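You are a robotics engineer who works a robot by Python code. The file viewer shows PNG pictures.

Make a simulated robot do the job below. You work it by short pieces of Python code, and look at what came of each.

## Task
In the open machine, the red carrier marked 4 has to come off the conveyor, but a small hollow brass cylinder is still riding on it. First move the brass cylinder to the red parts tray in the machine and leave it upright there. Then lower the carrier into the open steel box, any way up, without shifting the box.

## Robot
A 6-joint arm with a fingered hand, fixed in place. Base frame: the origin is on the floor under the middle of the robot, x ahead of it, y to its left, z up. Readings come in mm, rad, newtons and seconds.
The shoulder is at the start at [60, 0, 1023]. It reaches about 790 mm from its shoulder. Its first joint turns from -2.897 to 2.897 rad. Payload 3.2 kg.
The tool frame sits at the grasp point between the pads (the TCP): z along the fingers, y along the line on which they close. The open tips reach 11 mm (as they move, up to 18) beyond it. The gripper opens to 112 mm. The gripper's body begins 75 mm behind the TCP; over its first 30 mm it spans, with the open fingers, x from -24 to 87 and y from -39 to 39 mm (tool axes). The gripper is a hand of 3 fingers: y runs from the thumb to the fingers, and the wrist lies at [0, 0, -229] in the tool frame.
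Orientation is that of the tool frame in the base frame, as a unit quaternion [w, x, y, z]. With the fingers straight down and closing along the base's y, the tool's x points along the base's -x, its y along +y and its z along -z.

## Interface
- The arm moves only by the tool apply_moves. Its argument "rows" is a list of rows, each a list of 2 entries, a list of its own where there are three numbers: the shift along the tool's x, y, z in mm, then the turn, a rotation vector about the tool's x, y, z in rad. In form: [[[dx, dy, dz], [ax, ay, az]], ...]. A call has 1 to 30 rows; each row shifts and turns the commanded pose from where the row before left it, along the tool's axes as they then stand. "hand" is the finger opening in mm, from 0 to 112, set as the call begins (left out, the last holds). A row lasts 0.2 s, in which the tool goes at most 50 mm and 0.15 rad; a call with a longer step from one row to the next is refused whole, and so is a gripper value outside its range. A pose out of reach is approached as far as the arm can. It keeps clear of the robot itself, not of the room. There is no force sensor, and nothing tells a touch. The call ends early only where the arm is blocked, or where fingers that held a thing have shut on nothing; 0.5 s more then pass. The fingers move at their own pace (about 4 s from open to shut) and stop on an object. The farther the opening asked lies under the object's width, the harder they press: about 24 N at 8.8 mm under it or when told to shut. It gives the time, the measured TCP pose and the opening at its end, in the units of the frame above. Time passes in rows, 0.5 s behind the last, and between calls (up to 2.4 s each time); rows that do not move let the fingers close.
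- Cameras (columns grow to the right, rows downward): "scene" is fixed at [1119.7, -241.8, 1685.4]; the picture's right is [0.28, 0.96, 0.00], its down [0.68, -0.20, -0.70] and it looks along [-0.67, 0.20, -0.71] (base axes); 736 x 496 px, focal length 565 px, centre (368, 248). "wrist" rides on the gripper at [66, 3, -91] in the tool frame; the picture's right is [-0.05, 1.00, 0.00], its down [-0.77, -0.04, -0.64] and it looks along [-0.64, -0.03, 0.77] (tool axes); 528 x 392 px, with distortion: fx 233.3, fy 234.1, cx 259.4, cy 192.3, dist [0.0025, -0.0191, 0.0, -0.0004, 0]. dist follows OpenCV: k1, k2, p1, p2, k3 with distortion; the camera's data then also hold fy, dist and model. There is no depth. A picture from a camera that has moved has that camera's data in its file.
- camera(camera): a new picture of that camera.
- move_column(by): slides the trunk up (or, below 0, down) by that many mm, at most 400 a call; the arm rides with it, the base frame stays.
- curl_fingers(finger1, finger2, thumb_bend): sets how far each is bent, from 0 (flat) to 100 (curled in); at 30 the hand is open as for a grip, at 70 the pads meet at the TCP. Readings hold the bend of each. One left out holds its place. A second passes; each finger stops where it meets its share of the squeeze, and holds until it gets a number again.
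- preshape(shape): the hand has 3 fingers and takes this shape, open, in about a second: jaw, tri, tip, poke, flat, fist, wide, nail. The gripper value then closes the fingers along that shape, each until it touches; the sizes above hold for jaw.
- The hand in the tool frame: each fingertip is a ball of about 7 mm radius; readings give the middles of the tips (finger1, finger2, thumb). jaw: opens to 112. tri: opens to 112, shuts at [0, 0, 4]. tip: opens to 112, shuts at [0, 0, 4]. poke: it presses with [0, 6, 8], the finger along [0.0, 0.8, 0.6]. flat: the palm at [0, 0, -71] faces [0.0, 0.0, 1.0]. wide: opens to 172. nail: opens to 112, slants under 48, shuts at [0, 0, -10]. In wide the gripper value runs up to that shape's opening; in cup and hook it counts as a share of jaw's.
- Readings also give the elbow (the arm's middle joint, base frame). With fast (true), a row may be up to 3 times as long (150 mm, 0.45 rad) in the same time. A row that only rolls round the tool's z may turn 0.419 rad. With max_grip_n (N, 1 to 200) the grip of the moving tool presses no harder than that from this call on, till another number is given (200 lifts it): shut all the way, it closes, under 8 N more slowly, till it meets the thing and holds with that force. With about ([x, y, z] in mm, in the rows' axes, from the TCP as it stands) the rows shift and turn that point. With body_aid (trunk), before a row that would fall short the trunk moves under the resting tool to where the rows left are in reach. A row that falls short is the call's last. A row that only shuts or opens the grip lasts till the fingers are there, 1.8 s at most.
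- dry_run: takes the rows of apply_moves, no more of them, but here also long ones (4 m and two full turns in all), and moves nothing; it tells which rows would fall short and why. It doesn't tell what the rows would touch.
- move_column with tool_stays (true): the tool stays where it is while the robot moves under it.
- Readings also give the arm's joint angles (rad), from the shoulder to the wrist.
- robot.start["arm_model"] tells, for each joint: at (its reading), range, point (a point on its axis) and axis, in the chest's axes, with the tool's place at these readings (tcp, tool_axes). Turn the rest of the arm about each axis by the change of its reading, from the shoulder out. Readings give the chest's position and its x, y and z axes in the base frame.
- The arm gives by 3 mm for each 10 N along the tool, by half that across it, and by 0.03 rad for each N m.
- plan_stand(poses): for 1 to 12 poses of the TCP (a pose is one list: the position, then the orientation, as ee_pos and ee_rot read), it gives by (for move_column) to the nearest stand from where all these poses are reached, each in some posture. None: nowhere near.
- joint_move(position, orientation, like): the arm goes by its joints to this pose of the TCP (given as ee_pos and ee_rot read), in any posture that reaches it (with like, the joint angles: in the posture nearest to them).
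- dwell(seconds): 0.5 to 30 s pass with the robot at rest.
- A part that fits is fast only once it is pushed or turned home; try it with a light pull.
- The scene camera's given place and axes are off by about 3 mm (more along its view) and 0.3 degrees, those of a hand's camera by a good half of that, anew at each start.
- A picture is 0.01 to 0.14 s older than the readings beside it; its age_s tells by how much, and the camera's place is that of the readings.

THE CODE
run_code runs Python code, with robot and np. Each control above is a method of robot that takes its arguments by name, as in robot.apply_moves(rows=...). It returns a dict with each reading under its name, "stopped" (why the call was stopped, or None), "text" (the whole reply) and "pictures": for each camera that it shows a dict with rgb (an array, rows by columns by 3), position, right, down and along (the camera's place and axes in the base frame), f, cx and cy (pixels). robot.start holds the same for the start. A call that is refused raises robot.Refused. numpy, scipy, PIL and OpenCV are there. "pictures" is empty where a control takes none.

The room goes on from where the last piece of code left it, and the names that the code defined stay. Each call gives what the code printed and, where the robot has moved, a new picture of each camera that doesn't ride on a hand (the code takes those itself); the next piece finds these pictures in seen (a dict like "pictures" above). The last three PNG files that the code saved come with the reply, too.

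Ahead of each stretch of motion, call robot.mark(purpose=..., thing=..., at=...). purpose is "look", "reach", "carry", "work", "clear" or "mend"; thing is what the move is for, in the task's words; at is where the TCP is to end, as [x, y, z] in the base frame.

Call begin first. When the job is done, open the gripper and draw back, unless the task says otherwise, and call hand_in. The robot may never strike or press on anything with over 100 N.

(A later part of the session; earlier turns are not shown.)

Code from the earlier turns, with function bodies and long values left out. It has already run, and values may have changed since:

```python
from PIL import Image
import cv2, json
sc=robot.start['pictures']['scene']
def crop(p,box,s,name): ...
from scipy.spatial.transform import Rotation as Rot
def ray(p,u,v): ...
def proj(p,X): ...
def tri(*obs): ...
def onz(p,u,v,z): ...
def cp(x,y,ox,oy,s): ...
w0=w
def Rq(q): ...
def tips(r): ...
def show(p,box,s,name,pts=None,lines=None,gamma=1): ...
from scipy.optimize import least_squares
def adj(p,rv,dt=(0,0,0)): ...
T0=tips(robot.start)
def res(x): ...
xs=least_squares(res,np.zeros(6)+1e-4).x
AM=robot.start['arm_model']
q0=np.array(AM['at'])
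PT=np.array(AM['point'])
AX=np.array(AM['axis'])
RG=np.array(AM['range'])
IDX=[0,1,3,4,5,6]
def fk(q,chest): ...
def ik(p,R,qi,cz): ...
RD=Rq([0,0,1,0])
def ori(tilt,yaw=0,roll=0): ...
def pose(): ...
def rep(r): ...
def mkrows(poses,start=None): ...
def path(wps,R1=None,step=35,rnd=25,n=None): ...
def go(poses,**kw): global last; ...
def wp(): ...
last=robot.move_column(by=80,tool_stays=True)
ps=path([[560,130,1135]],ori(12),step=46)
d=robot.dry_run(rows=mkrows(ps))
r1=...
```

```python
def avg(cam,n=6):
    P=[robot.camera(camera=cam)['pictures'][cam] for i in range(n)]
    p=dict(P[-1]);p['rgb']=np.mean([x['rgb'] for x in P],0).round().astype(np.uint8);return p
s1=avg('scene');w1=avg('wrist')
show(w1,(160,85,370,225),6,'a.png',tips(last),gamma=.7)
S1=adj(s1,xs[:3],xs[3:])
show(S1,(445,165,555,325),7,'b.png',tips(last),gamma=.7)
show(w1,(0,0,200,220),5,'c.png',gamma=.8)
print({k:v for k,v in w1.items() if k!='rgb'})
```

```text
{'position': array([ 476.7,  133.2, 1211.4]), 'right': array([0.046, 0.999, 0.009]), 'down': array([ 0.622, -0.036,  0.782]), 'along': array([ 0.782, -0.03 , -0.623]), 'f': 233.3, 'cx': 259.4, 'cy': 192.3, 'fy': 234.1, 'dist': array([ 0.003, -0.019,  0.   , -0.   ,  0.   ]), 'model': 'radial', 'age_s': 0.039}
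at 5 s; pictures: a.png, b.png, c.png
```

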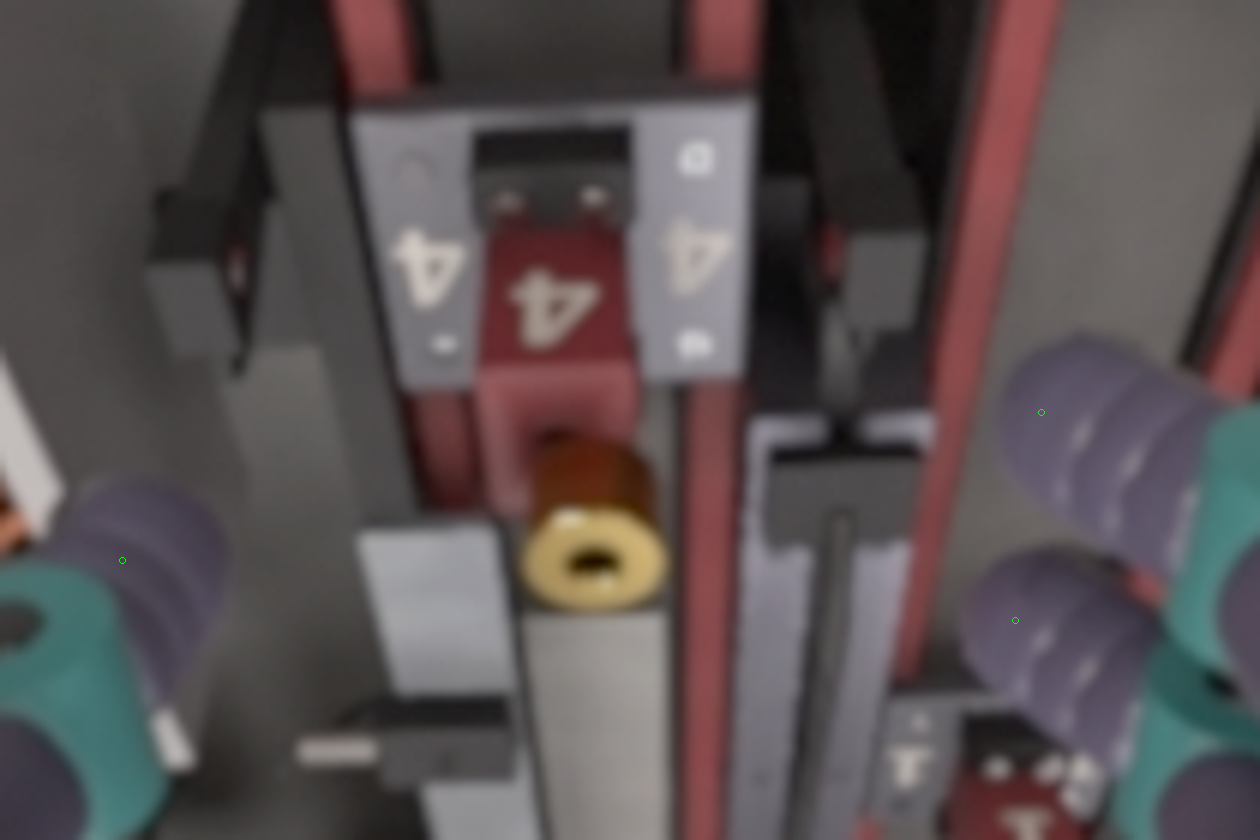

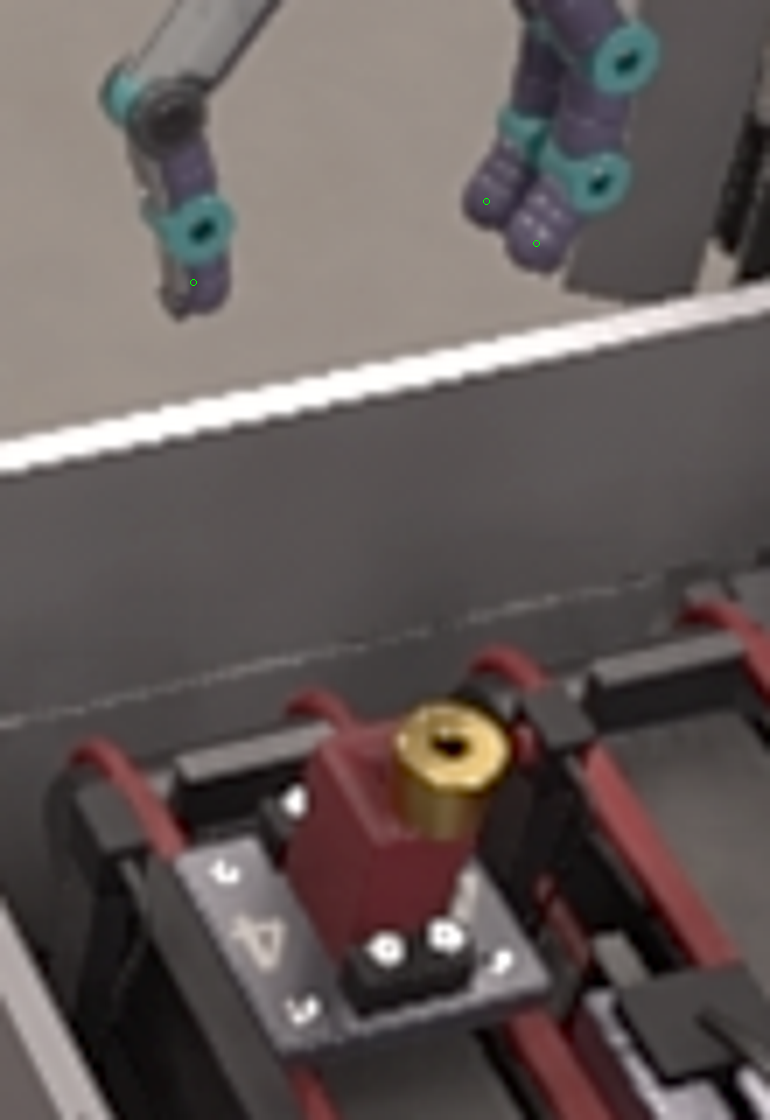

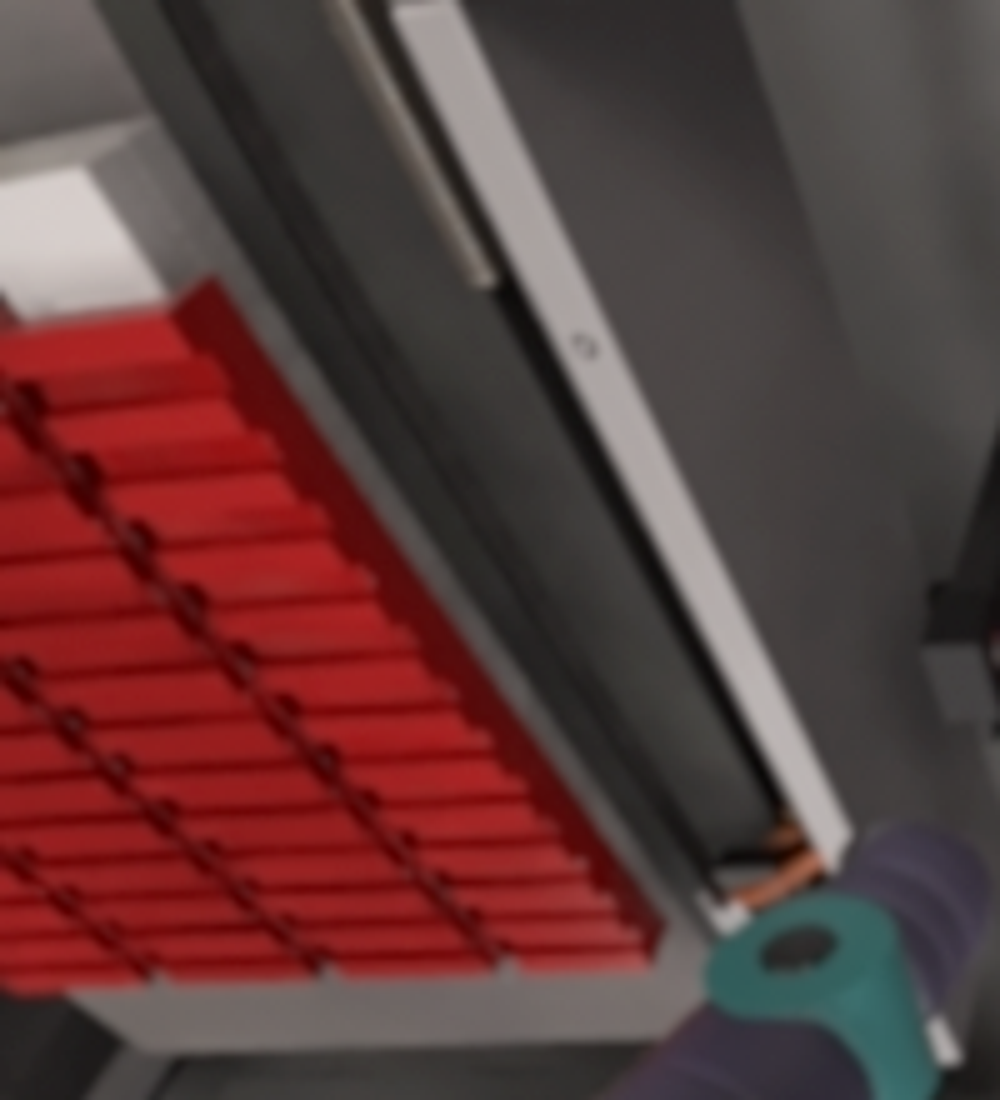

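```python
A=lambda x,y:cp(x,y,160,85,6);B=lambda x,y:cp(x,y,445,165,7);C=lambda x,y:cp(x,y,0,0,5);B0=lambda x,y:cp(x,y,160,180,3.5);W0=lambda x,y:cp(x,y,150,90,5)
CAM={'s':sc,'w0':w0,'w1':w1}
T1=tips(r1)
known=[('s',T0[2],cp(168,538,170,20,8),1),('s',T0[1],cp(812,476,170,20,8),1),
 ('s',T1[0],B(488,202),.6),('s',T1[1],B(534,245),.6),('s',T1[2],B(200,286),.8),
 ('w1',T1[0],A(1080,420),2),('w1',T1[1],A(1038,622),2),('w1',T1[2],A(145,562),2)]
cor={'cyl':[('w1',A(595,558)),('s',B(451,745))],
'pl--':[('w1',A(353,113)),('s',B(176,857))],'pl+-':[('w1',A(403,388)),('s',B(283,1048))],'pl++':[('w1',A(745,376)),('s',B(548,982))],
'sc+-':[('w1',A(443,346)),('s',B(303,1008))],'sc++':[('w1',A(695,344)),('s',B(497,960))],'sc--':[('w1',A(415,167)),('s',B(225,872))],
'red--':[('w1',A(478,367)),('s',B(325,742))],'wallmark':[('w1',C(585,347)),('s',B0(920,267))],
'trayFR':[('w1',C(172,312)),('s',B0(709,396)),('w0',W0(908,655))],'trayNR':[('w1',C(648,965)),('s',B0(842,760)),('w0',W0(853,921))],
'whiteFR':[('w1',C(83,168)),('s',B0(684,373)),('w0',W0(903,600))],
'boxFL':[('s',B0(58,160)),('w0',W0(78,232))],'boxFR':[('s',B0(329,91)),('w0',W0(555,167))],'boxNR':[('s',B0(405,287)),('w0',W0(608,562))],'boxNL':[('s',B0(106,367)),('w0',W0(235,600))]}
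def cal(p,x):
    if 'dist' not in p: return adj(p,x[:3],x[3:6])
    M=np.array([p['right'],p['down'],p['along']]).T
    return adj(p,M@x[6:9],M@x[9:12])
def bundle():
    names=list(cor)
    X0=np.concatenate([tri(*[(CAM[c],*uv) for c,uv in cor[k]])[0] for k in names])
    def f(x):
        K={c:cal(p,x) for c,p in CAM.items()};o=[]
        for c,X,uv,sg in known:o+=list((proj(K[c],X)-uv)/sg)
        for i,k in enumerate(names):
            for c,uv in cor[k]:o+=list((proj(K[c],x[12+3*i:15+3*i])-uv)/.7)
        return np.r_[o,x[:3]/.005,x[3:6]/3,x[6:9]/.003,x[9:12]/1.8]
    s=least_squares(f,np.r_[np.zeros(12),X0],loss='soft_l1',x_scale='jac');x=s.x
    print(x[:12],s.cost);K={c:cal(p,x) for c,p in CAM.items()}
    for i,k in enumerate(names):print(k,x[12+3*i:15+3*i],[np.round(proj(K[c],x[12+3*i:15+3*i])-uv,1) for c,uv in cor[k]])
    for c,X,uv,sg in known:print(c,proj(K[c],X)-uv)
    return x[:12],K,{k:x[12+3*i:15+3*i] for i,k in enumerate(names)}
xc,K,PX=bundle()
z=PX['cyl'][2]
print(onz(K['w1'],*A(524,558),z),onz(K['w1'],*A(666,558),z))
z=PX['red--'][2]
print([onz(K['w1'],*A(*u),z) for u in((478,367),(638,364),(497,515))],onz(K['s'],*B(380,842),z))
print(onz(K['w1'],*A(755,97),PX['pl--'][2]))
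z=PX['wallmark'][2]
print(onz(K['s'],*B(0,470),z),onz(K['s'],*B(0,443),z),onz(K['s'],*B(770,308),z),onz(K['w0'],490,215,z))
```

```text
[ 0.005 -0.004 -0.004 -0.093  1.409 -0.247  0.     0.001 -0.001 -1.732 -0.249  0.96 ] 8.122744958521679
cyl [ 640.298  124.744 1062.953] [array([-0., -0.]), array([ 0.1, -0. ])]
pl-- [602.381  87.039 996.202] [array([0.2, 0.1]), array([-0.4, -0. ])]
pl+- [660.661  86.564 997.665] [array([0.3, 0.1]), array([-0.4,  0. ])]
pl++ [660.682 153.22  997.669] [array([-0.5, -0.2]), array([ 1. , -0.1])]
sc+- [651.229  95.752 996.953] [array([0.3, 0.1]), array([-0.5,  0. ])]
sc++ [651.996 143.71  998.177] [array([-0.2, -0.1]), array([ 0.3, -0.1])]
sc-- [611.487  95.861 998.227] [array([-0.1, -0. ]), array([0.2, 0. ])]
red-- [ 617.059  108.446 1044.192] [array([0.3, 0.1]), array([-0.7,  0. ])]
wallmark [ 549.471   24.684 1032.84 ] [array([-0.2, -0. ]), array([0.4, 0.2])]
trayFR [556.819 -78.655 984.329] [array([-0.1,  0. ]), array([-0.2,  0.3]), array([ 0.6, -0. ])]
trayNR [750.506 -79.938 985.155] [array([0.2, 0.4]), array([-0.1, -0.2]), array([-0.3, -0.7])]
whiteFR [533.244 -83.963 976.963] [array([ 0.1, -0.1]), array([-0.1, -0.2]), array([-0.2,  0.2])]
boxFL [ 343.361 -351.252 1012.469] [array([0.1, 0. ]), array([-0.1,  0. ])]
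boxFR [ 330.041 -215.586 1013.276] [array([-0.2,  0. ]), array([ 0.1, -0. ])]
boxNR [ 475.534 -202.468 1011.727] [array([-0.3,  0.1]), array([0.4, 0. ])]
boxNL [ 487.309 -338.277 1012.248] [array([0.2, 0. ]), array([-0.3,  0. ])]
s [0.337 0.086]
s [0.165 0.766]
s [0.12  0.052]
s [ 0.76  -0.066]
s [-0.428 -0.413]
w1 [-2.115 -0.907]
w1 [0.099 0.239]
w1 [-0.984  0.099]
[ 639.671  113.679 1062.953] [ 640.907  135.927 1062.953]
[array([ 616.884,  108.186, 1044.192]), array([ 617.591,  132.578, 1044.192]), array([ 649.221,  107.773, 1044.192])] [ 646.98   108.365 1044.192]
[602.78  153.534 996.202]
[ 506.91    78.973 1032.84 ] [ 498.224   82.48  1032.84 ] [ 506.294  284.804 1032.84 ] [ 504.85   179.688 1032.84 ]
at 5 s; pictures: none, as the robot has not moved
```

```python
for P in ([639,124,1058],[636,124,1085],[630,124,1095],[631,120,1030],[631,120,1060],[620,110,1100],[600,-160,1000]):
  for yaw in (0,):
    for t in (12,14,15,16,17,18,20):
        q,e=ik(np.array(P,float),ori(t,yaw),last['joint angles'],1100.7)
        if e<1: print(P,yaw,t,q)
```

```text
[639, 124, 1058] 0 16 [-0.236  1.062  0.     0.397 -2.693 -1.692  2.322]
[639, 124, 1058] 0 17 [-0.238  1.002  0.     0.525 -2.744 -1.582  2.284]
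[639, 124, 1058] 0 18 [-0.239  0.962  0.     0.611 -2.782 -1.502  2.259]
[639, 124, 1058] 0 20 [-0.243  0.901  0.     0.74  -2.843 -1.373  2.224]
[636, 124, 1085] 0 17 [-0.239  1.087  0.     0.243 -2.629 -1.842  2.385]
[636, 124, 1085] 0 18 [-0.241  0.989  0.     0.451 -2.71  -1.673  2.319]
[636, 124, 1085] 0 20 [-0.244  0.902  0.     0.636 -2.791 -1.503  2.264]
[630, 124, 1095] 0 17 [-0.242  1.015  0.     0.353 -2.653 -1.792  2.367]
[630, 124, 1095] 0 18 [-0.244  0.944  0.     0.503 -2.715 -1.664  2.319]
[630, 124, 1095] 0 20 [-0.247  0.867  0.     0.666 -2.79  -1.51   2.269]
[631, 120, 1030] 0 12 [-0.226  1.087  0.     0.439 -2.674 -1.693  2.313]
[631, 120, 1030] 0 14 [-0.229  0.997  0.     0.631 -2.756 -1.518  2.252]
[631, 120, 1030] 0 15 [-0.23   0.965  0.     0.697 -2.787 -1.451  2.233]
[631, 120, 1030] 0 16 [-0.232  0.938  0.     0.755 -2.815 -1.391  2.216]
[631, 120, 1030] 0 17 [-0.234  0.914  0.     0.808 -2.841 -1.336  2.202]
[631, 120, 1030] 0 18 [-0.235  0.894  0.     0.85  -2.862 -1.288  2.191]
[631, 120, 1060] 0 14 [-0.229  1.058  0.     0.39  -2.656 -1.752  2.34 ]
[631, 120, 1060] 0 15 [-0.23   0.996  0.     0.521 -2.711 -1.638  2.297]
[631, 120, 1060] 0 16 [-0.232  0.955  0.     0.607 -2.749 -1.557  2.27 ]
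[631, 120, 1060] 0 17 [-0.234  0.922  0.     0.678 -2.781 -1.488  2.249]
[631, 120, 1060] 0 18 [-0.236  0.894  0.     0.738 -2.81  -1.427  2.231]
[631, 120, 1060] 0 20 [-0.239  0.846  0.     0.84  -2.862 -1.317  2.205]
[620, 110, 1100] 0 14 [-0.215  1.052  0.     0.243 -2.551 -1.962  2.419]
[620, 110, 1100] 0 15 [-0.216  0.953  0.     0.453 -2.642 -1.786  2.341]
[620, 110, 1100] 0 16 [-0.218  0.902  0.     0.558 -2.689 -1.689  2.303]
[620, 110, 1100] 0 17 [-0.22   0.865  0.     0.637 -2.726 -1.613  2.276]
[620, 110, 1100] 0 18 [-0.221  0.833  0.     0.703 -2.758 -1.547  2.255]
[620, 110, 1100] 0 20 [-0.225  0.781  0.     0.812 -2.813 -1.431  2.221]
[600, -160, 1000] 0 12 [ 0.314  0.921  0.     0.889 -2.694 -1.337  1.609]
[600, -160, 1000] 0 14 [ 0.319  0.884  0.     0.969 -2.71  -1.244  1.562]
[600, -160, 1000] 0 15 [ 0.321  0.866  0.     1.007 -2.716 -1.2    1.539]
[600, -160, 1000] 0 16 [ 0.323  0.85   0.     1.042 -2.721 -1.156  1.516]
[600, -160, 1000] 0 17 [ 0.326  0.835  0.     1.077 -2.724 -1.114  1.493]
[600, -160, 1000] 0 18 [ 0.328  0.82   0.     1.109 -2.727 -1.073  1.47 ]
[600, -160, 1000] 0 20 [ 0.333  0.793  0.     1.172 -2.727 -0.994  1.422]
at 5 s; pictures: none, as the robot has not moved
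```

```python
RC=ori(18)
robot.mark(purpose='reach',thing='brass cylinder',at=[629,124,1090])
ps=path([[629,123.7,1090]],RC,step=25)
d=robot.dry_run(rows=mkrows(ps));print(d['text'])
if 'every row' in d['text']:
    go(ps,hand=46)
    w2=avg('wrist');r2=last;s2=avg('scene')
    def ring(c,r,R=None): 
        v=np.array([[r*np.cos(t),r*np.sin(t),0] for t in np.linspace(0,2*np.pi,40)])
        return np.array(c)+(R.apply(v) if R is not None else v)
    cy=PX['cyl']
    show(cal(w2,xc),(160,100,370,240),6,'a.png',np.r_[tips(last),list(PX.values())[:8]],[ring(cy,11.15),ring(cy-[0,0,19],11.15)],gamma=.7)
    show(cal(s2,xc),(455,215,555,325),9,'b.png',tips(last),[ring(cy,11.15),ring(cy-[0,0,19],11.15)],gamma=.7)
```

```text
every row is in reach
fingertips at the last pose, as now bent (base frame): [[621.0, 160.0, 1082.0], [640.0, 159.0, 1088.0], [630.0, 85.0, 1086.0]]
{'stopped': None, 'time': 6.4, 'ee_pos': [627.9, 122.8, 1088.5], 'ee_rot': [0.155, 0.0, 0.988, -0.002], 'gripper_width': 45.9, 'bend': [54.0, 54.0, 54.0], 'fingertips': [[10.5, 29.6, 4.2], [-10.1, 30.6, 4.4], [-0.7, -29.9, 2.6]], 'joint angles': [-0.243, 0.918, 0.0, 0.578, -2.74, -1.607, 2.299], 'chest position': [0.5, -0.4, 1100.8]}
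err [-1.1 -0.9 -1.5] [-0.226  0.168 -0.036]
at 6 s; pictures: scene, a.png, b.png
```

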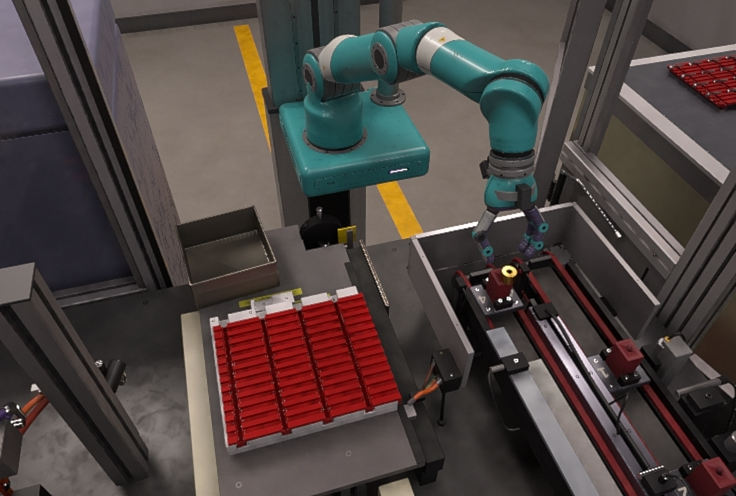

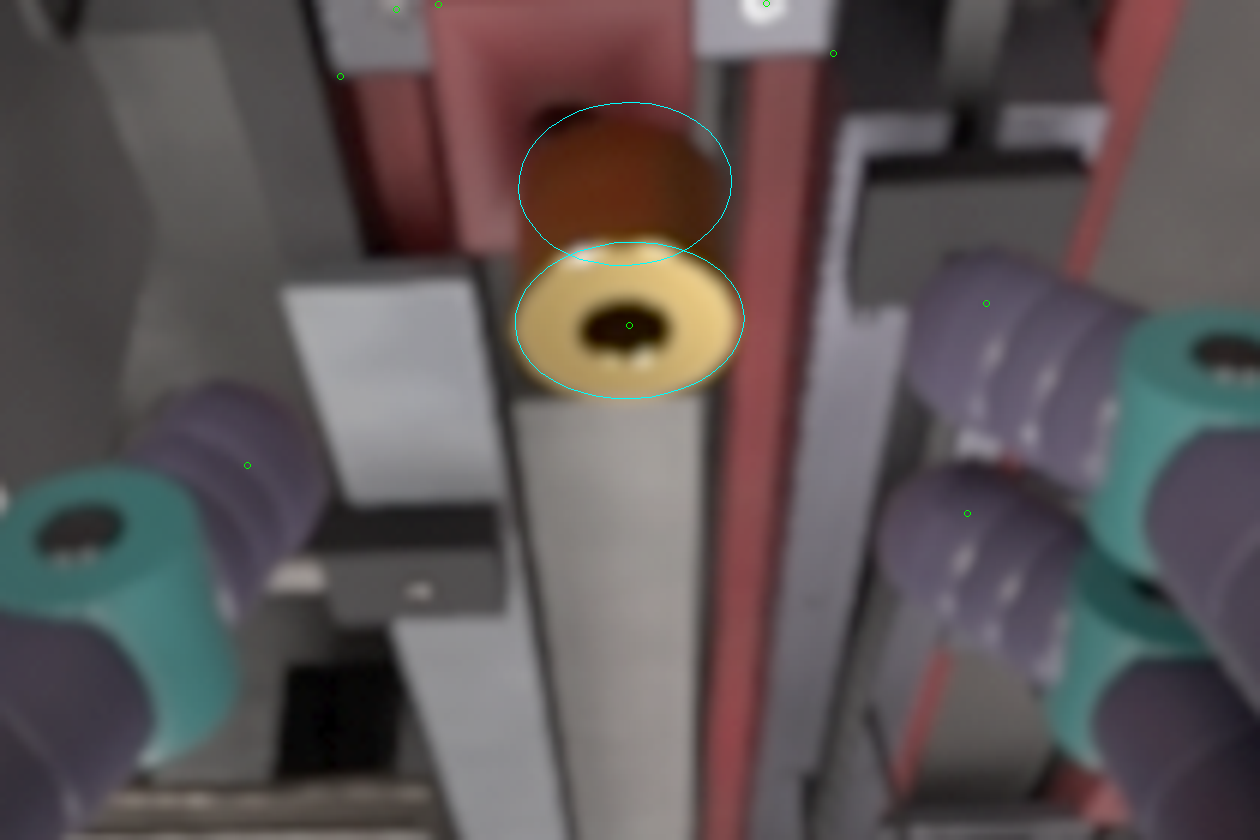

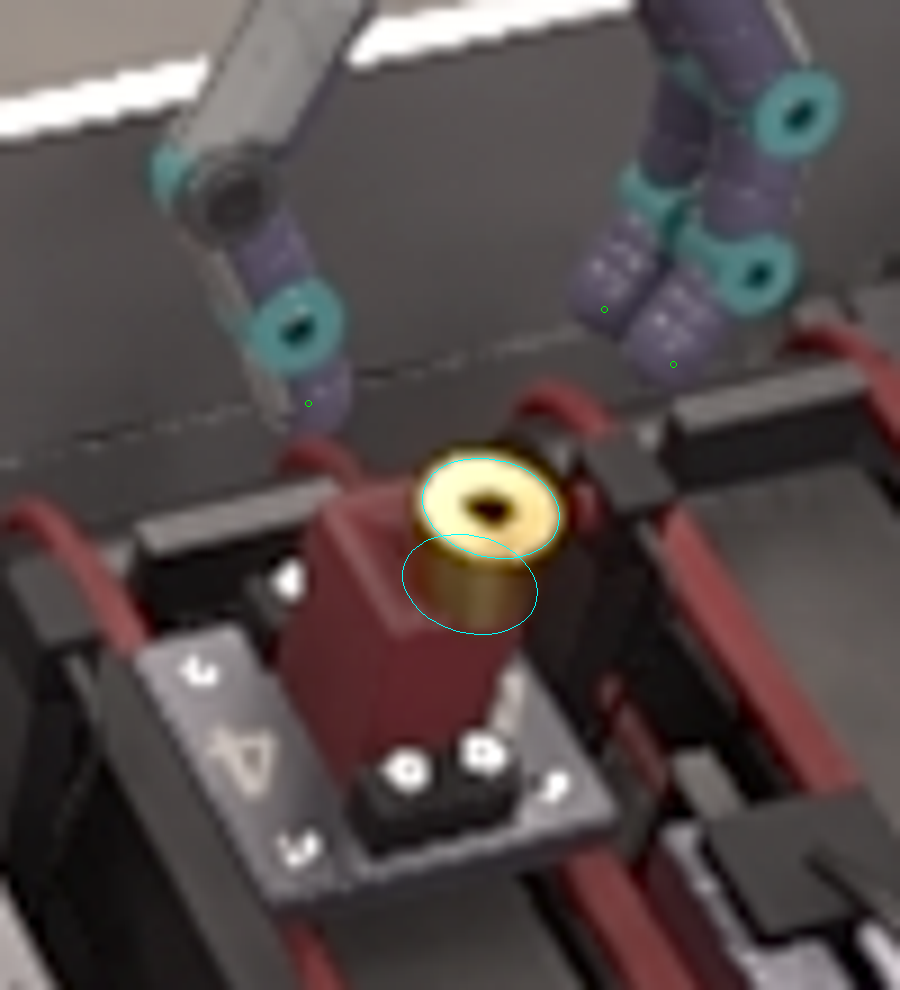

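```python
G=np.array([639.2,123.7,1058.0])
robot.mark(purpose='reach',thing='brass cylinder',at=G.tolist())
go(path([G],RC,step=12),max_grip_n=10)
w3=avg('wrist',3);r3=last;s3=avg('scene',3);print(tips(last))
show(cal(w3,xc),(160,100,370,240),5,'a.png',tips(last),[ring(cy,11.15),ring(cy-[0,0,18],11.15)],gamma=.7)
show(cal(s3,xc),(455,215,555,325),9,'b.png',tips(last),gamma=.7)
```

```text
{'stopped': None, 'time': 7.7, 'ee_pos': [641.8, 124.3, 1058.9], 'ee_rot': [0.16, 0.001, 0.987, 0.002], 'gripper_width': 45.9, 'bend': [54.0, 54.0, 54.0], 'fingertips': [[10.5, 29.6, 4.2], [-10.1, 30.6, 4.4], [-0.7, -29.9, 2.6]], 'joint angles': [-0.239, 0.969, 0.0, 0.595, -2.777, -1.504, 2.258], 'chest position': [0.6, -0.3, 1100.7]}
err [2.6 0.6 0.9] [ 0.244 -0.416 -0.077]
[[ 633.204  153.942 1051.724]
 [ 652.814  154.889 1058.047]
 [ 643.246   94.408 1056.527]]
at 8 s; pictures: scene, a.png, b.png
```

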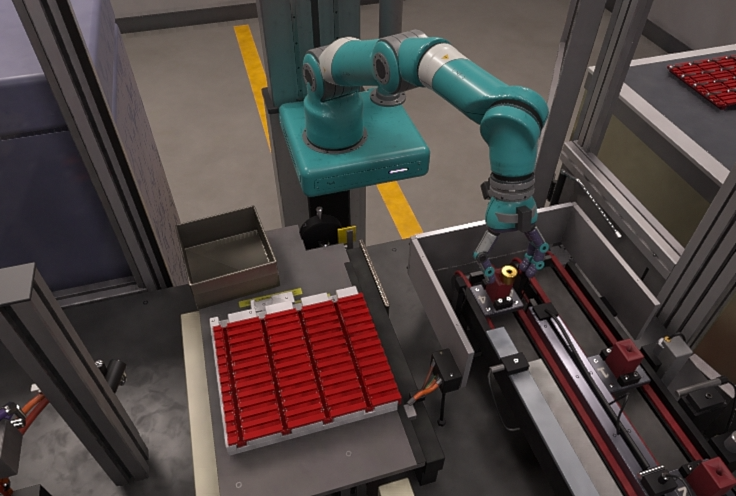

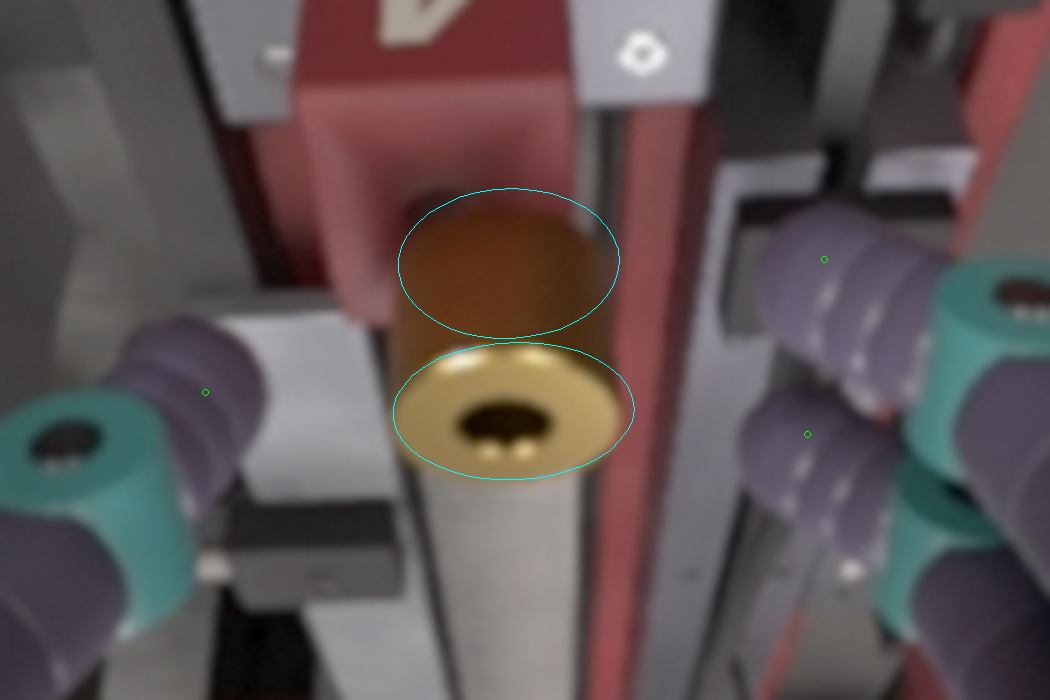

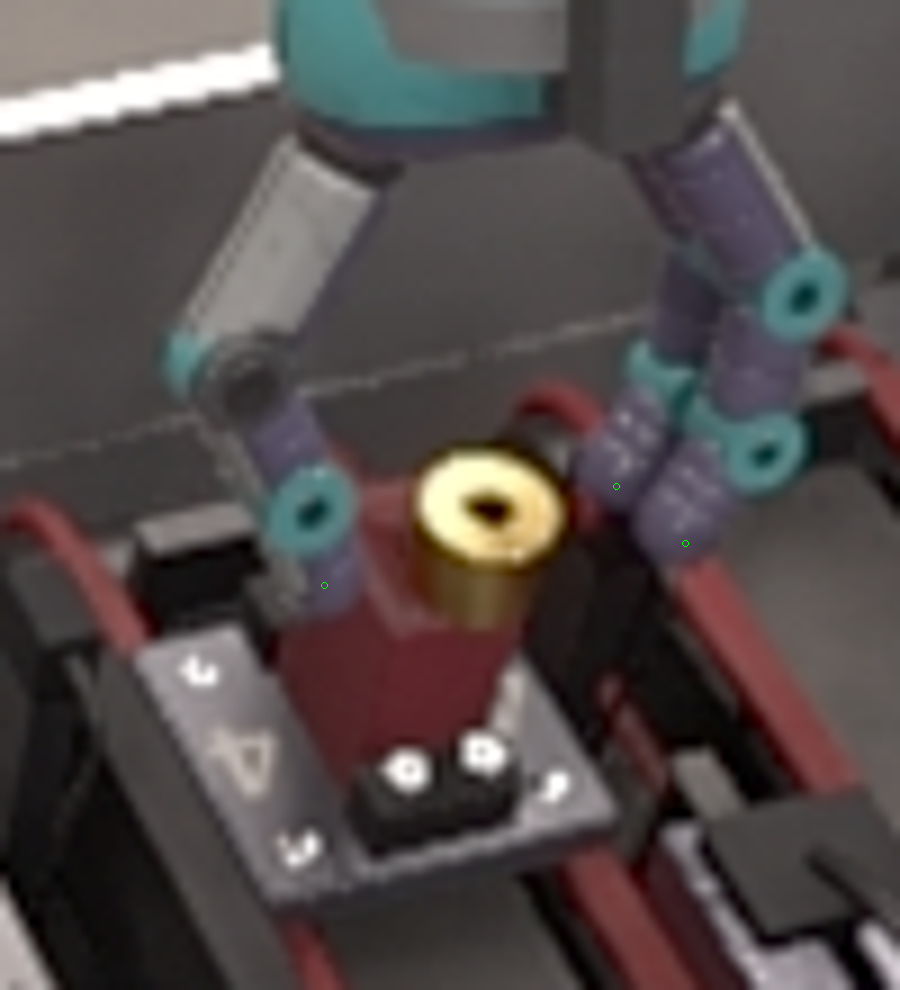

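```python
p,R=pose();P=p+[-1.8,-.8,-.7]
robot.mark(purpose='reach',thing='brass cylinder',at=P.tolist())
go([(P,R)]*6,hand=0,max_grip_n=10)
w4=avg('wrist',3);r4=last;s4=avg('scene',3);print(tips(last))
show(cal(w4,xc),(160,100,370,240),5,'a.png',tips(last),[ring(cy,11.15),ring(cy-[0,0,18],11.15)],gamma=.7)
show(cal(s4,xc),(455,215,555,325),9,'b.png',tips(last),[ring(cy,11.15)],gamma=.7)
```

```text
{'stopped': None, 'time': 9.4, 'ee_pos': [639.0, 123.4, 1057.5], 'ee_rot': [0.16, 0.001, 0.987, 0.002], 'gripper_width': 15.3, 'bend': [65.0, 64.0, 64.0], 'fingertips': [[10.2, 14.4, 4.8], [-10.2, 15.8, 4.0], [-0.5, -15.7, 3.5]], 'joint angles': [-0.236, 0.948, 0.0, 0.639, -2.789, -1.475, 2.248], 'chest position': [0.7, -0.3, 1100.7]}
err [-1.  -0.1 -0.7] [0. 0. 0.]
[[ 630.858  137.844 1049.785]
 [ 649.962  139.188 1056.995]
 [ 640.559  107.712 1054.27 ]]
at 9 s; pictures: scene, a.png, b.png
```

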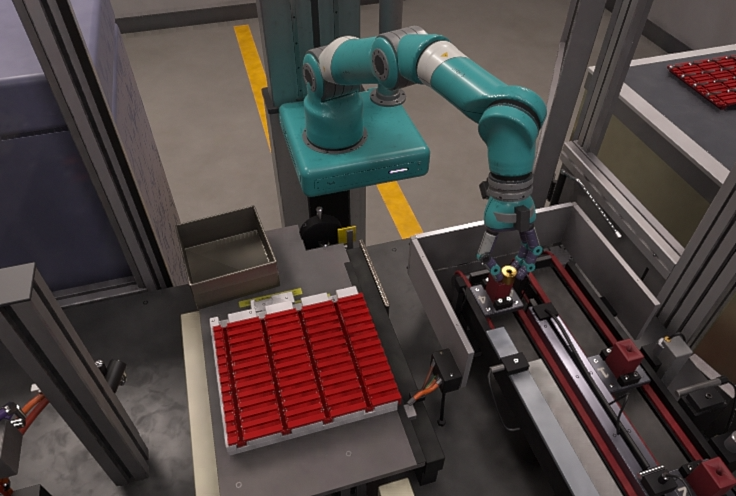

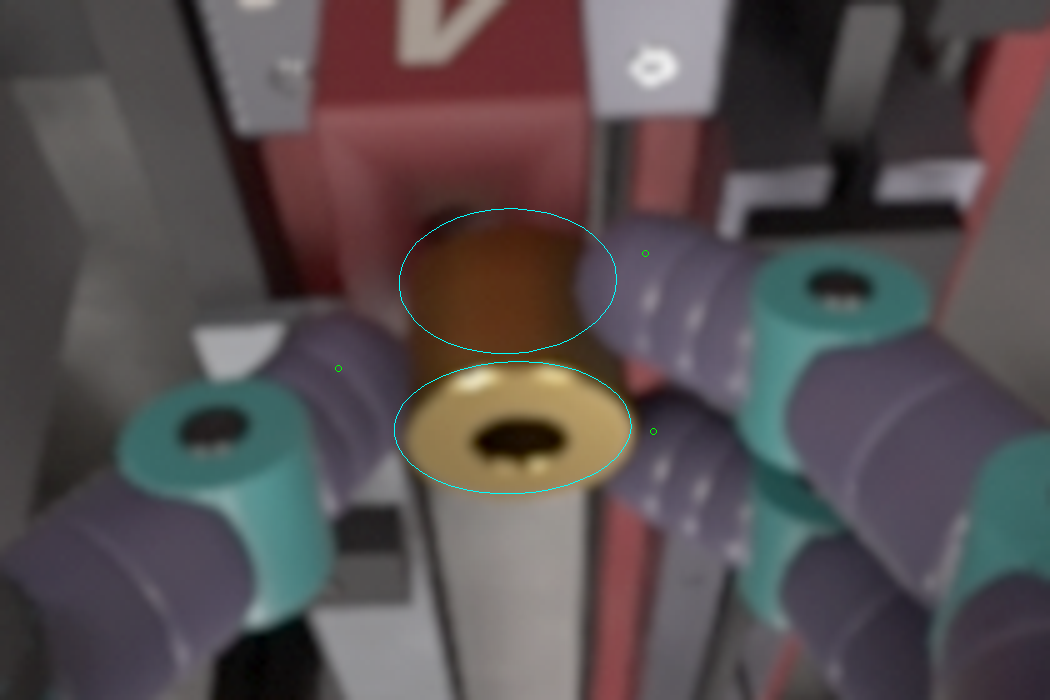

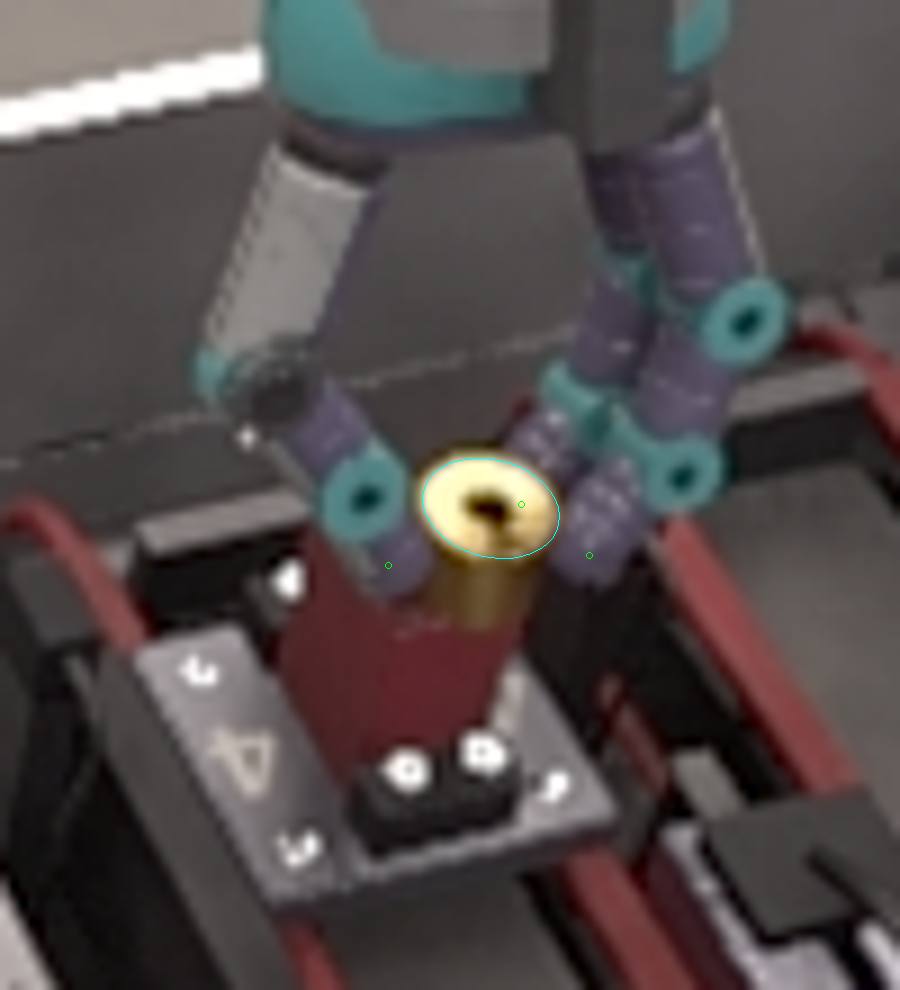

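```python
from PIL import ImageDraw
def ortho(p,x0,x1,y0,y1,z,s,name,gamma=1,grid=20,red=False):
    xs_=np.arange(x0,x1,1/s);ys_=np.arange(y0,y1,1/s)
    X,Y=np.meshgrid(xs_,ys_,indexing='ij')
    uv=proj(p,np.stack([X.ravel(),Y.ravel(),np.full(X.size,z)],1)).reshape(*X.shape,2).astype(np.float32)
    a=cv2.remap(p['rgb'],uv[...,0],uv[...,1],cv2.INTER_CUBIC)
    if red:
        g=a[...,0].astype(float);lo,hi=np.percentile(g,[3,97]);b=np.repeat(np.clip((g-lo)/(hi-lo),0,1)[...,None]*255,3,2)
    else:b=255*(a/255.)**gamma
    im=Image.fromarray(b.astype(np.uint8));d=ImageDraw.Draw(im)
    for x in range(int(np.ceil(x0/grid)*grid),int(x1),grid):d.line([(0,(x-x0)*s),(12,(x-x0)*s)],fill=(0,255,0));d.text((14,(x-x0)*s-5),str(x),fill=(0,255,0))
    for y in range(int(np.ceil(y0/grid)*grid),int(y1),grid):d.line([((y-y0)*s,0),((y-y0)*s,12)],fill=(0,255,0));d.text(((y-y0)*s-10,14),str(y),fill=(0,255,0))
    im.save(name);return a
_=ortho(cal(s1,xc),530,770,-330,-60,984.5,4,'a.png')
_=ortho(cal(w1,xc),530,700,-220,-60,984.5,6,'b.png')
show(cal(s1,xc),(320,280,420,430),7,'c.png',gamma=.8)
```

```text
at 9 s; pictures: a.png, b.png, c.png
```

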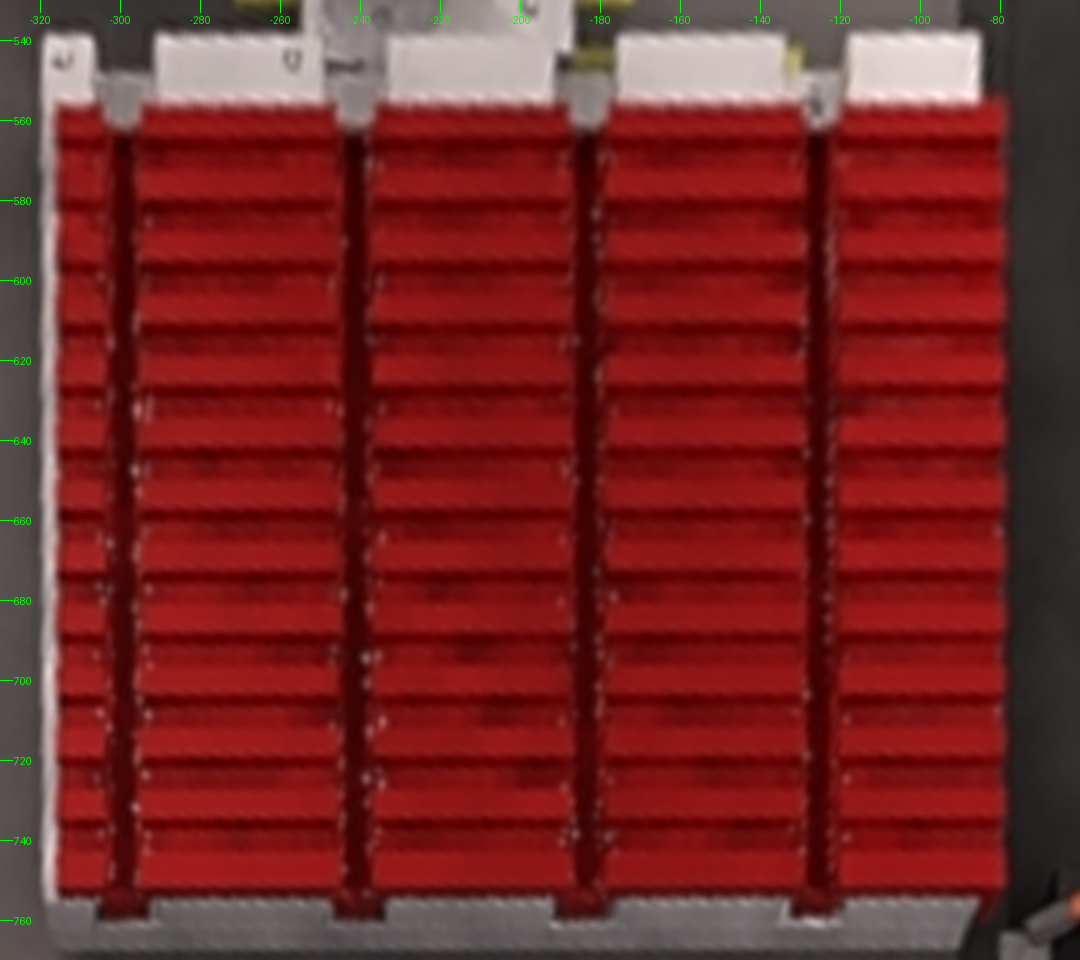

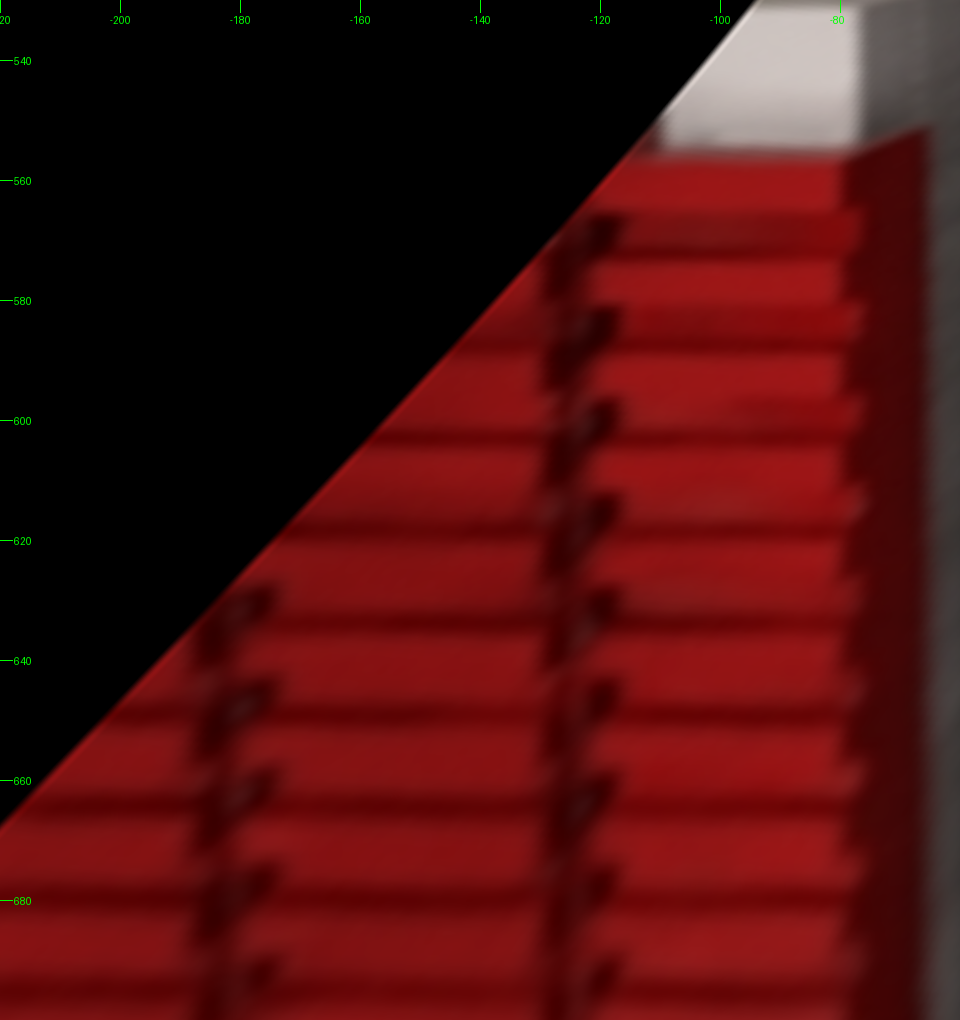

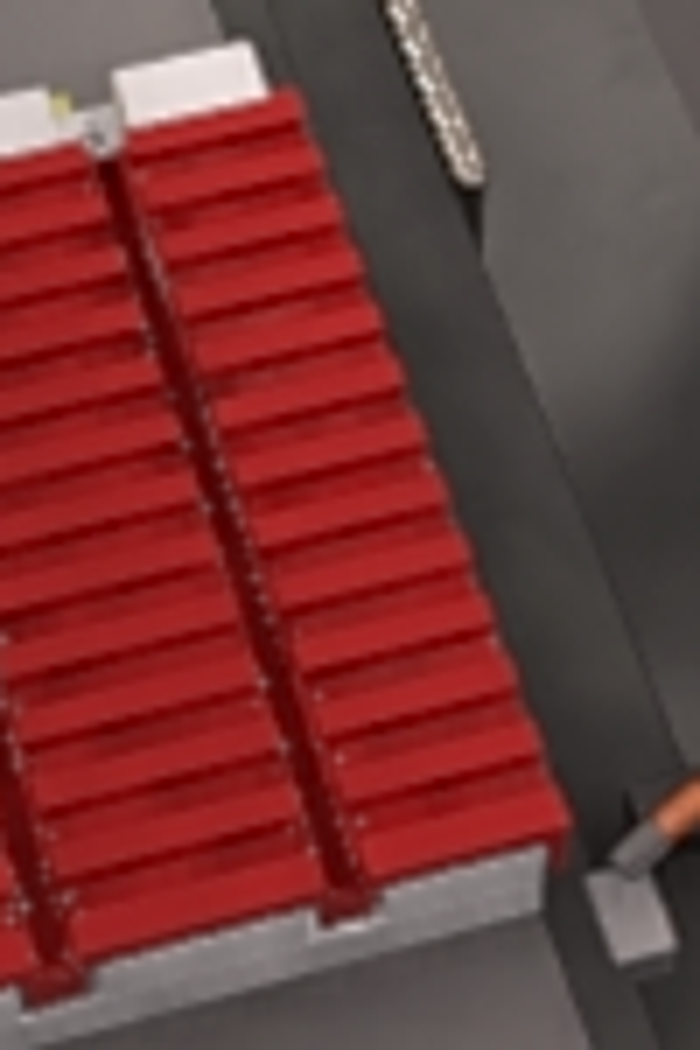

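```python
p,R=pose()
robot.mark(purpose='carry',thing='brass cylinder',at=[614,-155,998])
ps=path([[634,123.4,1086],[614,-10,1090],[614,-155,1065],[614,-155,1013]],R,step=24,rnd=40)
print(len(ps),np.array([x[0] for x in ps]))
d=robot.dry_run(rows=mkrows(ps));print(d['text'])
if 'every row' in d['text']:
    go(ps)
    w5=avg('wrist',4);r5=last;s5=avg('scene',4);print(tips(last))
    c5=cy+pose()[0]-np.array(r4['ee_pos'])
    show(cal(w5,xc),(130,40,400,260),4.5,'a.png',tips(last),[ring(c5,11.15),ring(c5-[0,0,18],11.15),ring([615.3,-154,985],11)],gamma=.7)
    show(cal(s5,xc),(280,260,380,360),9,'b.png',tips(last),[ring(c5,11.15),ring([615.3,-154,985],11)],gamma=.7)
```

```text
20 [[ 638.597  123.4   1059.795]
 [ 637.389  123.4   1066.68 ]
 [ 635.262  122.47  1078.038]
 [ 632.01   110.076 1086.353]
 [ 628.895   89.349 1087.021]
 [ 625.442   66.315 1087.712]
 [ 621.988   43.282 1088.402]
 [ 618.625   20.232 1088.969]
 [ 616.071   -2.916 1088.425]
 [ 614.528  -26.082 1086.514]
 [ 614.002  -49.142 1083.249]
 [ 614.     -72.105 1079.292]
 [ 614.     -95.067 1075.333]
 [ 614.    -118.03  1071.374]
 [ 614.    -140.555 1065.823]
 [ 614.    -153.491 1050.14 ]
 [ 614.    -155.    1033.971]
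 [ 614.    -155.    1022.321]
 [ 614.    -155.    1015.33 ]
 [ 614.    -155.    1013.   ]]
every row is in reach
fingertips at the last pose, as now bent (base frame): [[606.0, -141.0, 1005.0], [624.0, -140.0, 1012.0], [615.0, -170.0, 1010.0]]
{'stopped': None, 'time': 13.7, 'ee_pos': [613.1, -155.7, 1012.7], 'ee_rot': [0.159, 0.001, 0.987, 0.002], 'gripper_width': 15.4, 'bend': [65.0, 65.0, 65.0], 'fingertips': [[9.6, 14.3, 4.2], [-9.9, 13.6, 3.6], [-0.1, -13.6, 3.2]], 'joint angles': [0.314, 0.857, 0.0, 0.99, -2.702, -1.164, 1.525], 'chest position': [0.8, -0.4, 1100.7]}
err [-0.9 -0.7 -0.3] [0.    0.113 0.   ]
[[ 605.324 -141.36  1005.759]
 [ 623.648 -142.113 1012.449]
 [ 614.182 -169.289 1009.635]]
at 14 s; pictures: scene, a.png, b.png
```

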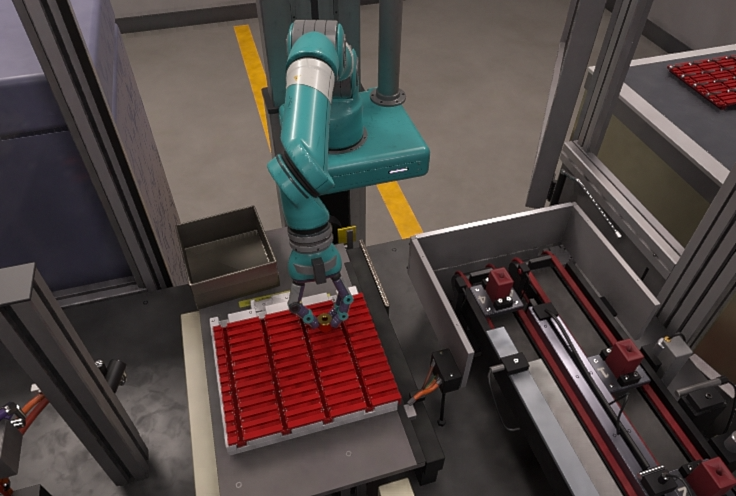

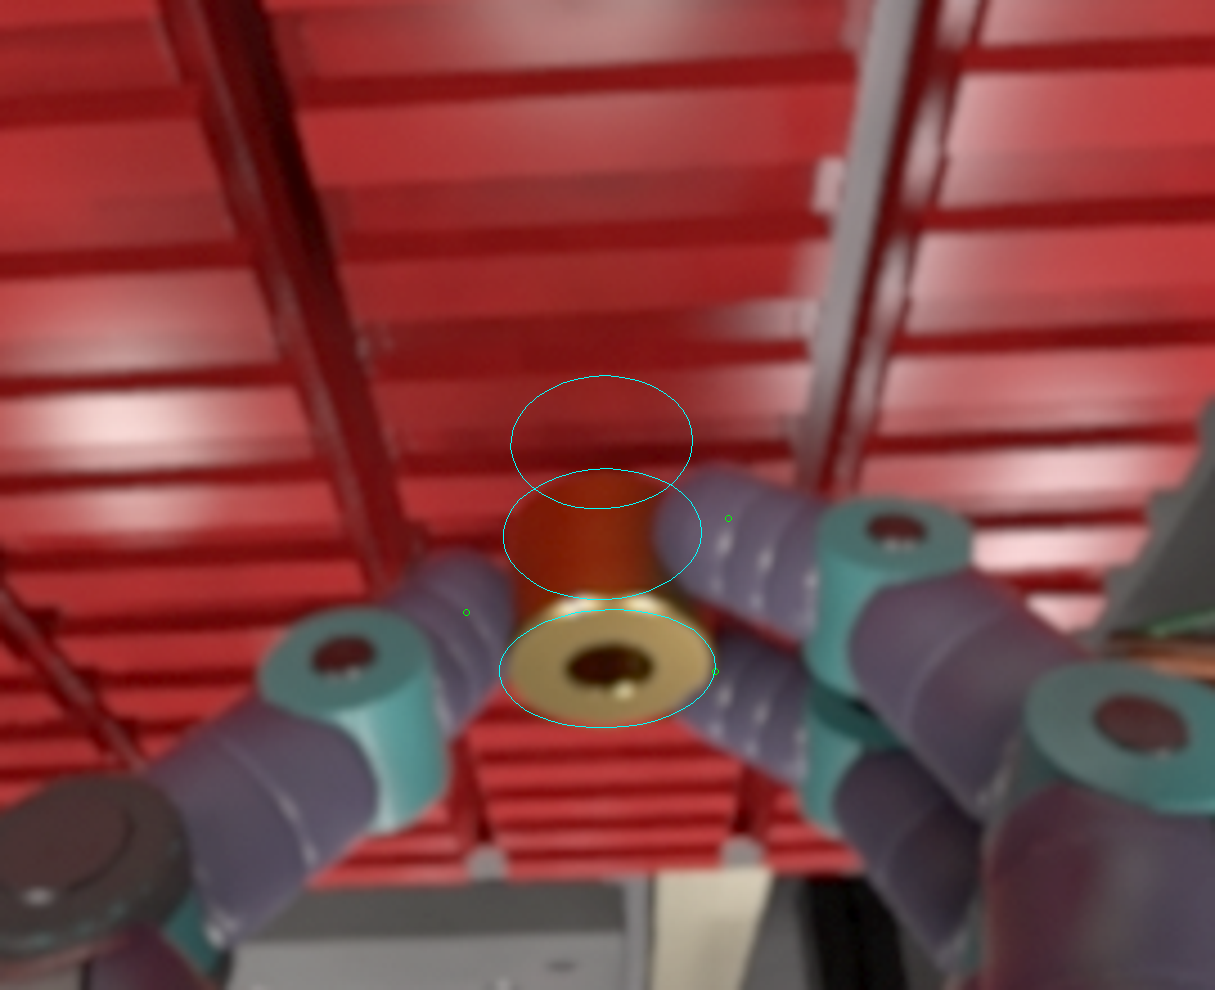

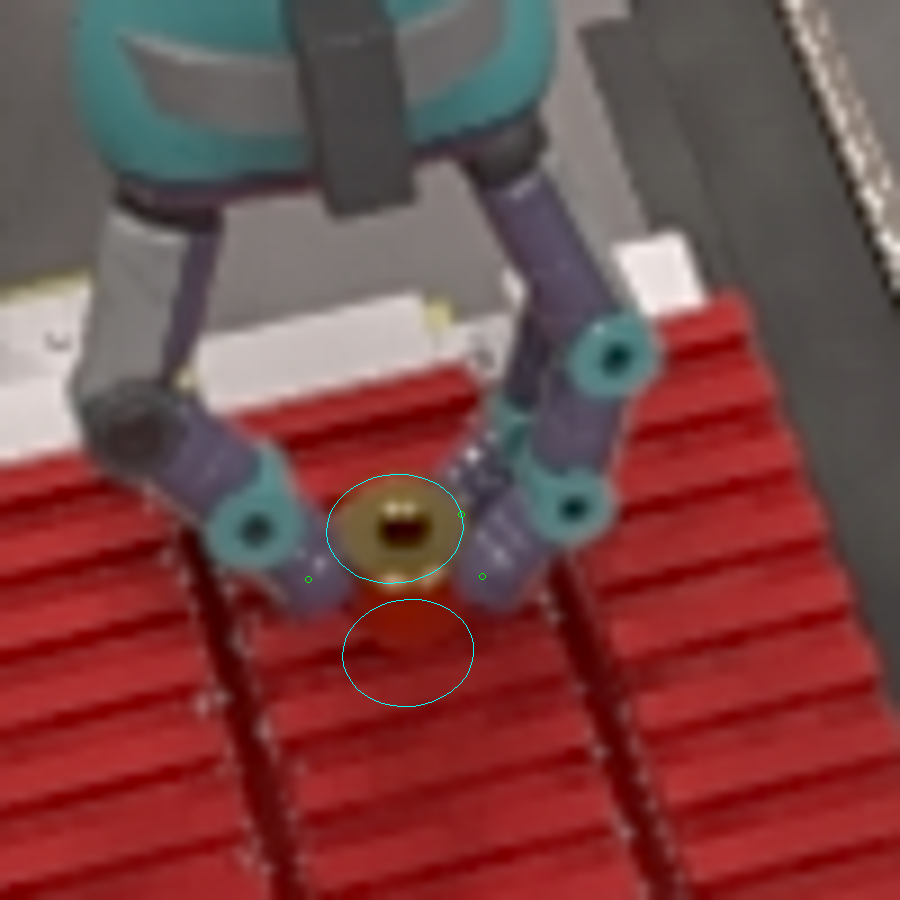

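```python
ims=[Image.fromarray((255*(w['rgb']/255.)**.7).astype(np.uint8)).crop((228,132,298,208)).resize((560,608),Image.BICUBIC) for w in(w4,w5)]
im=Image.new('RGB',(1120,608));im.paste(ims[0],(0,0));im.paste(ims[1],(560,0));im.save('a.png')
_=ortho(cal(w5,xc),545,680,-260,-70,984.5,6,'b.png',gamma=.8,grid=10)
show(cal(s5,xc),(455,245,555,335),10,'c.png',list(PX.values())[1:8],gamma=.6)
```

```text
at 14 s; pictures: a.png, b.png, c.png
```

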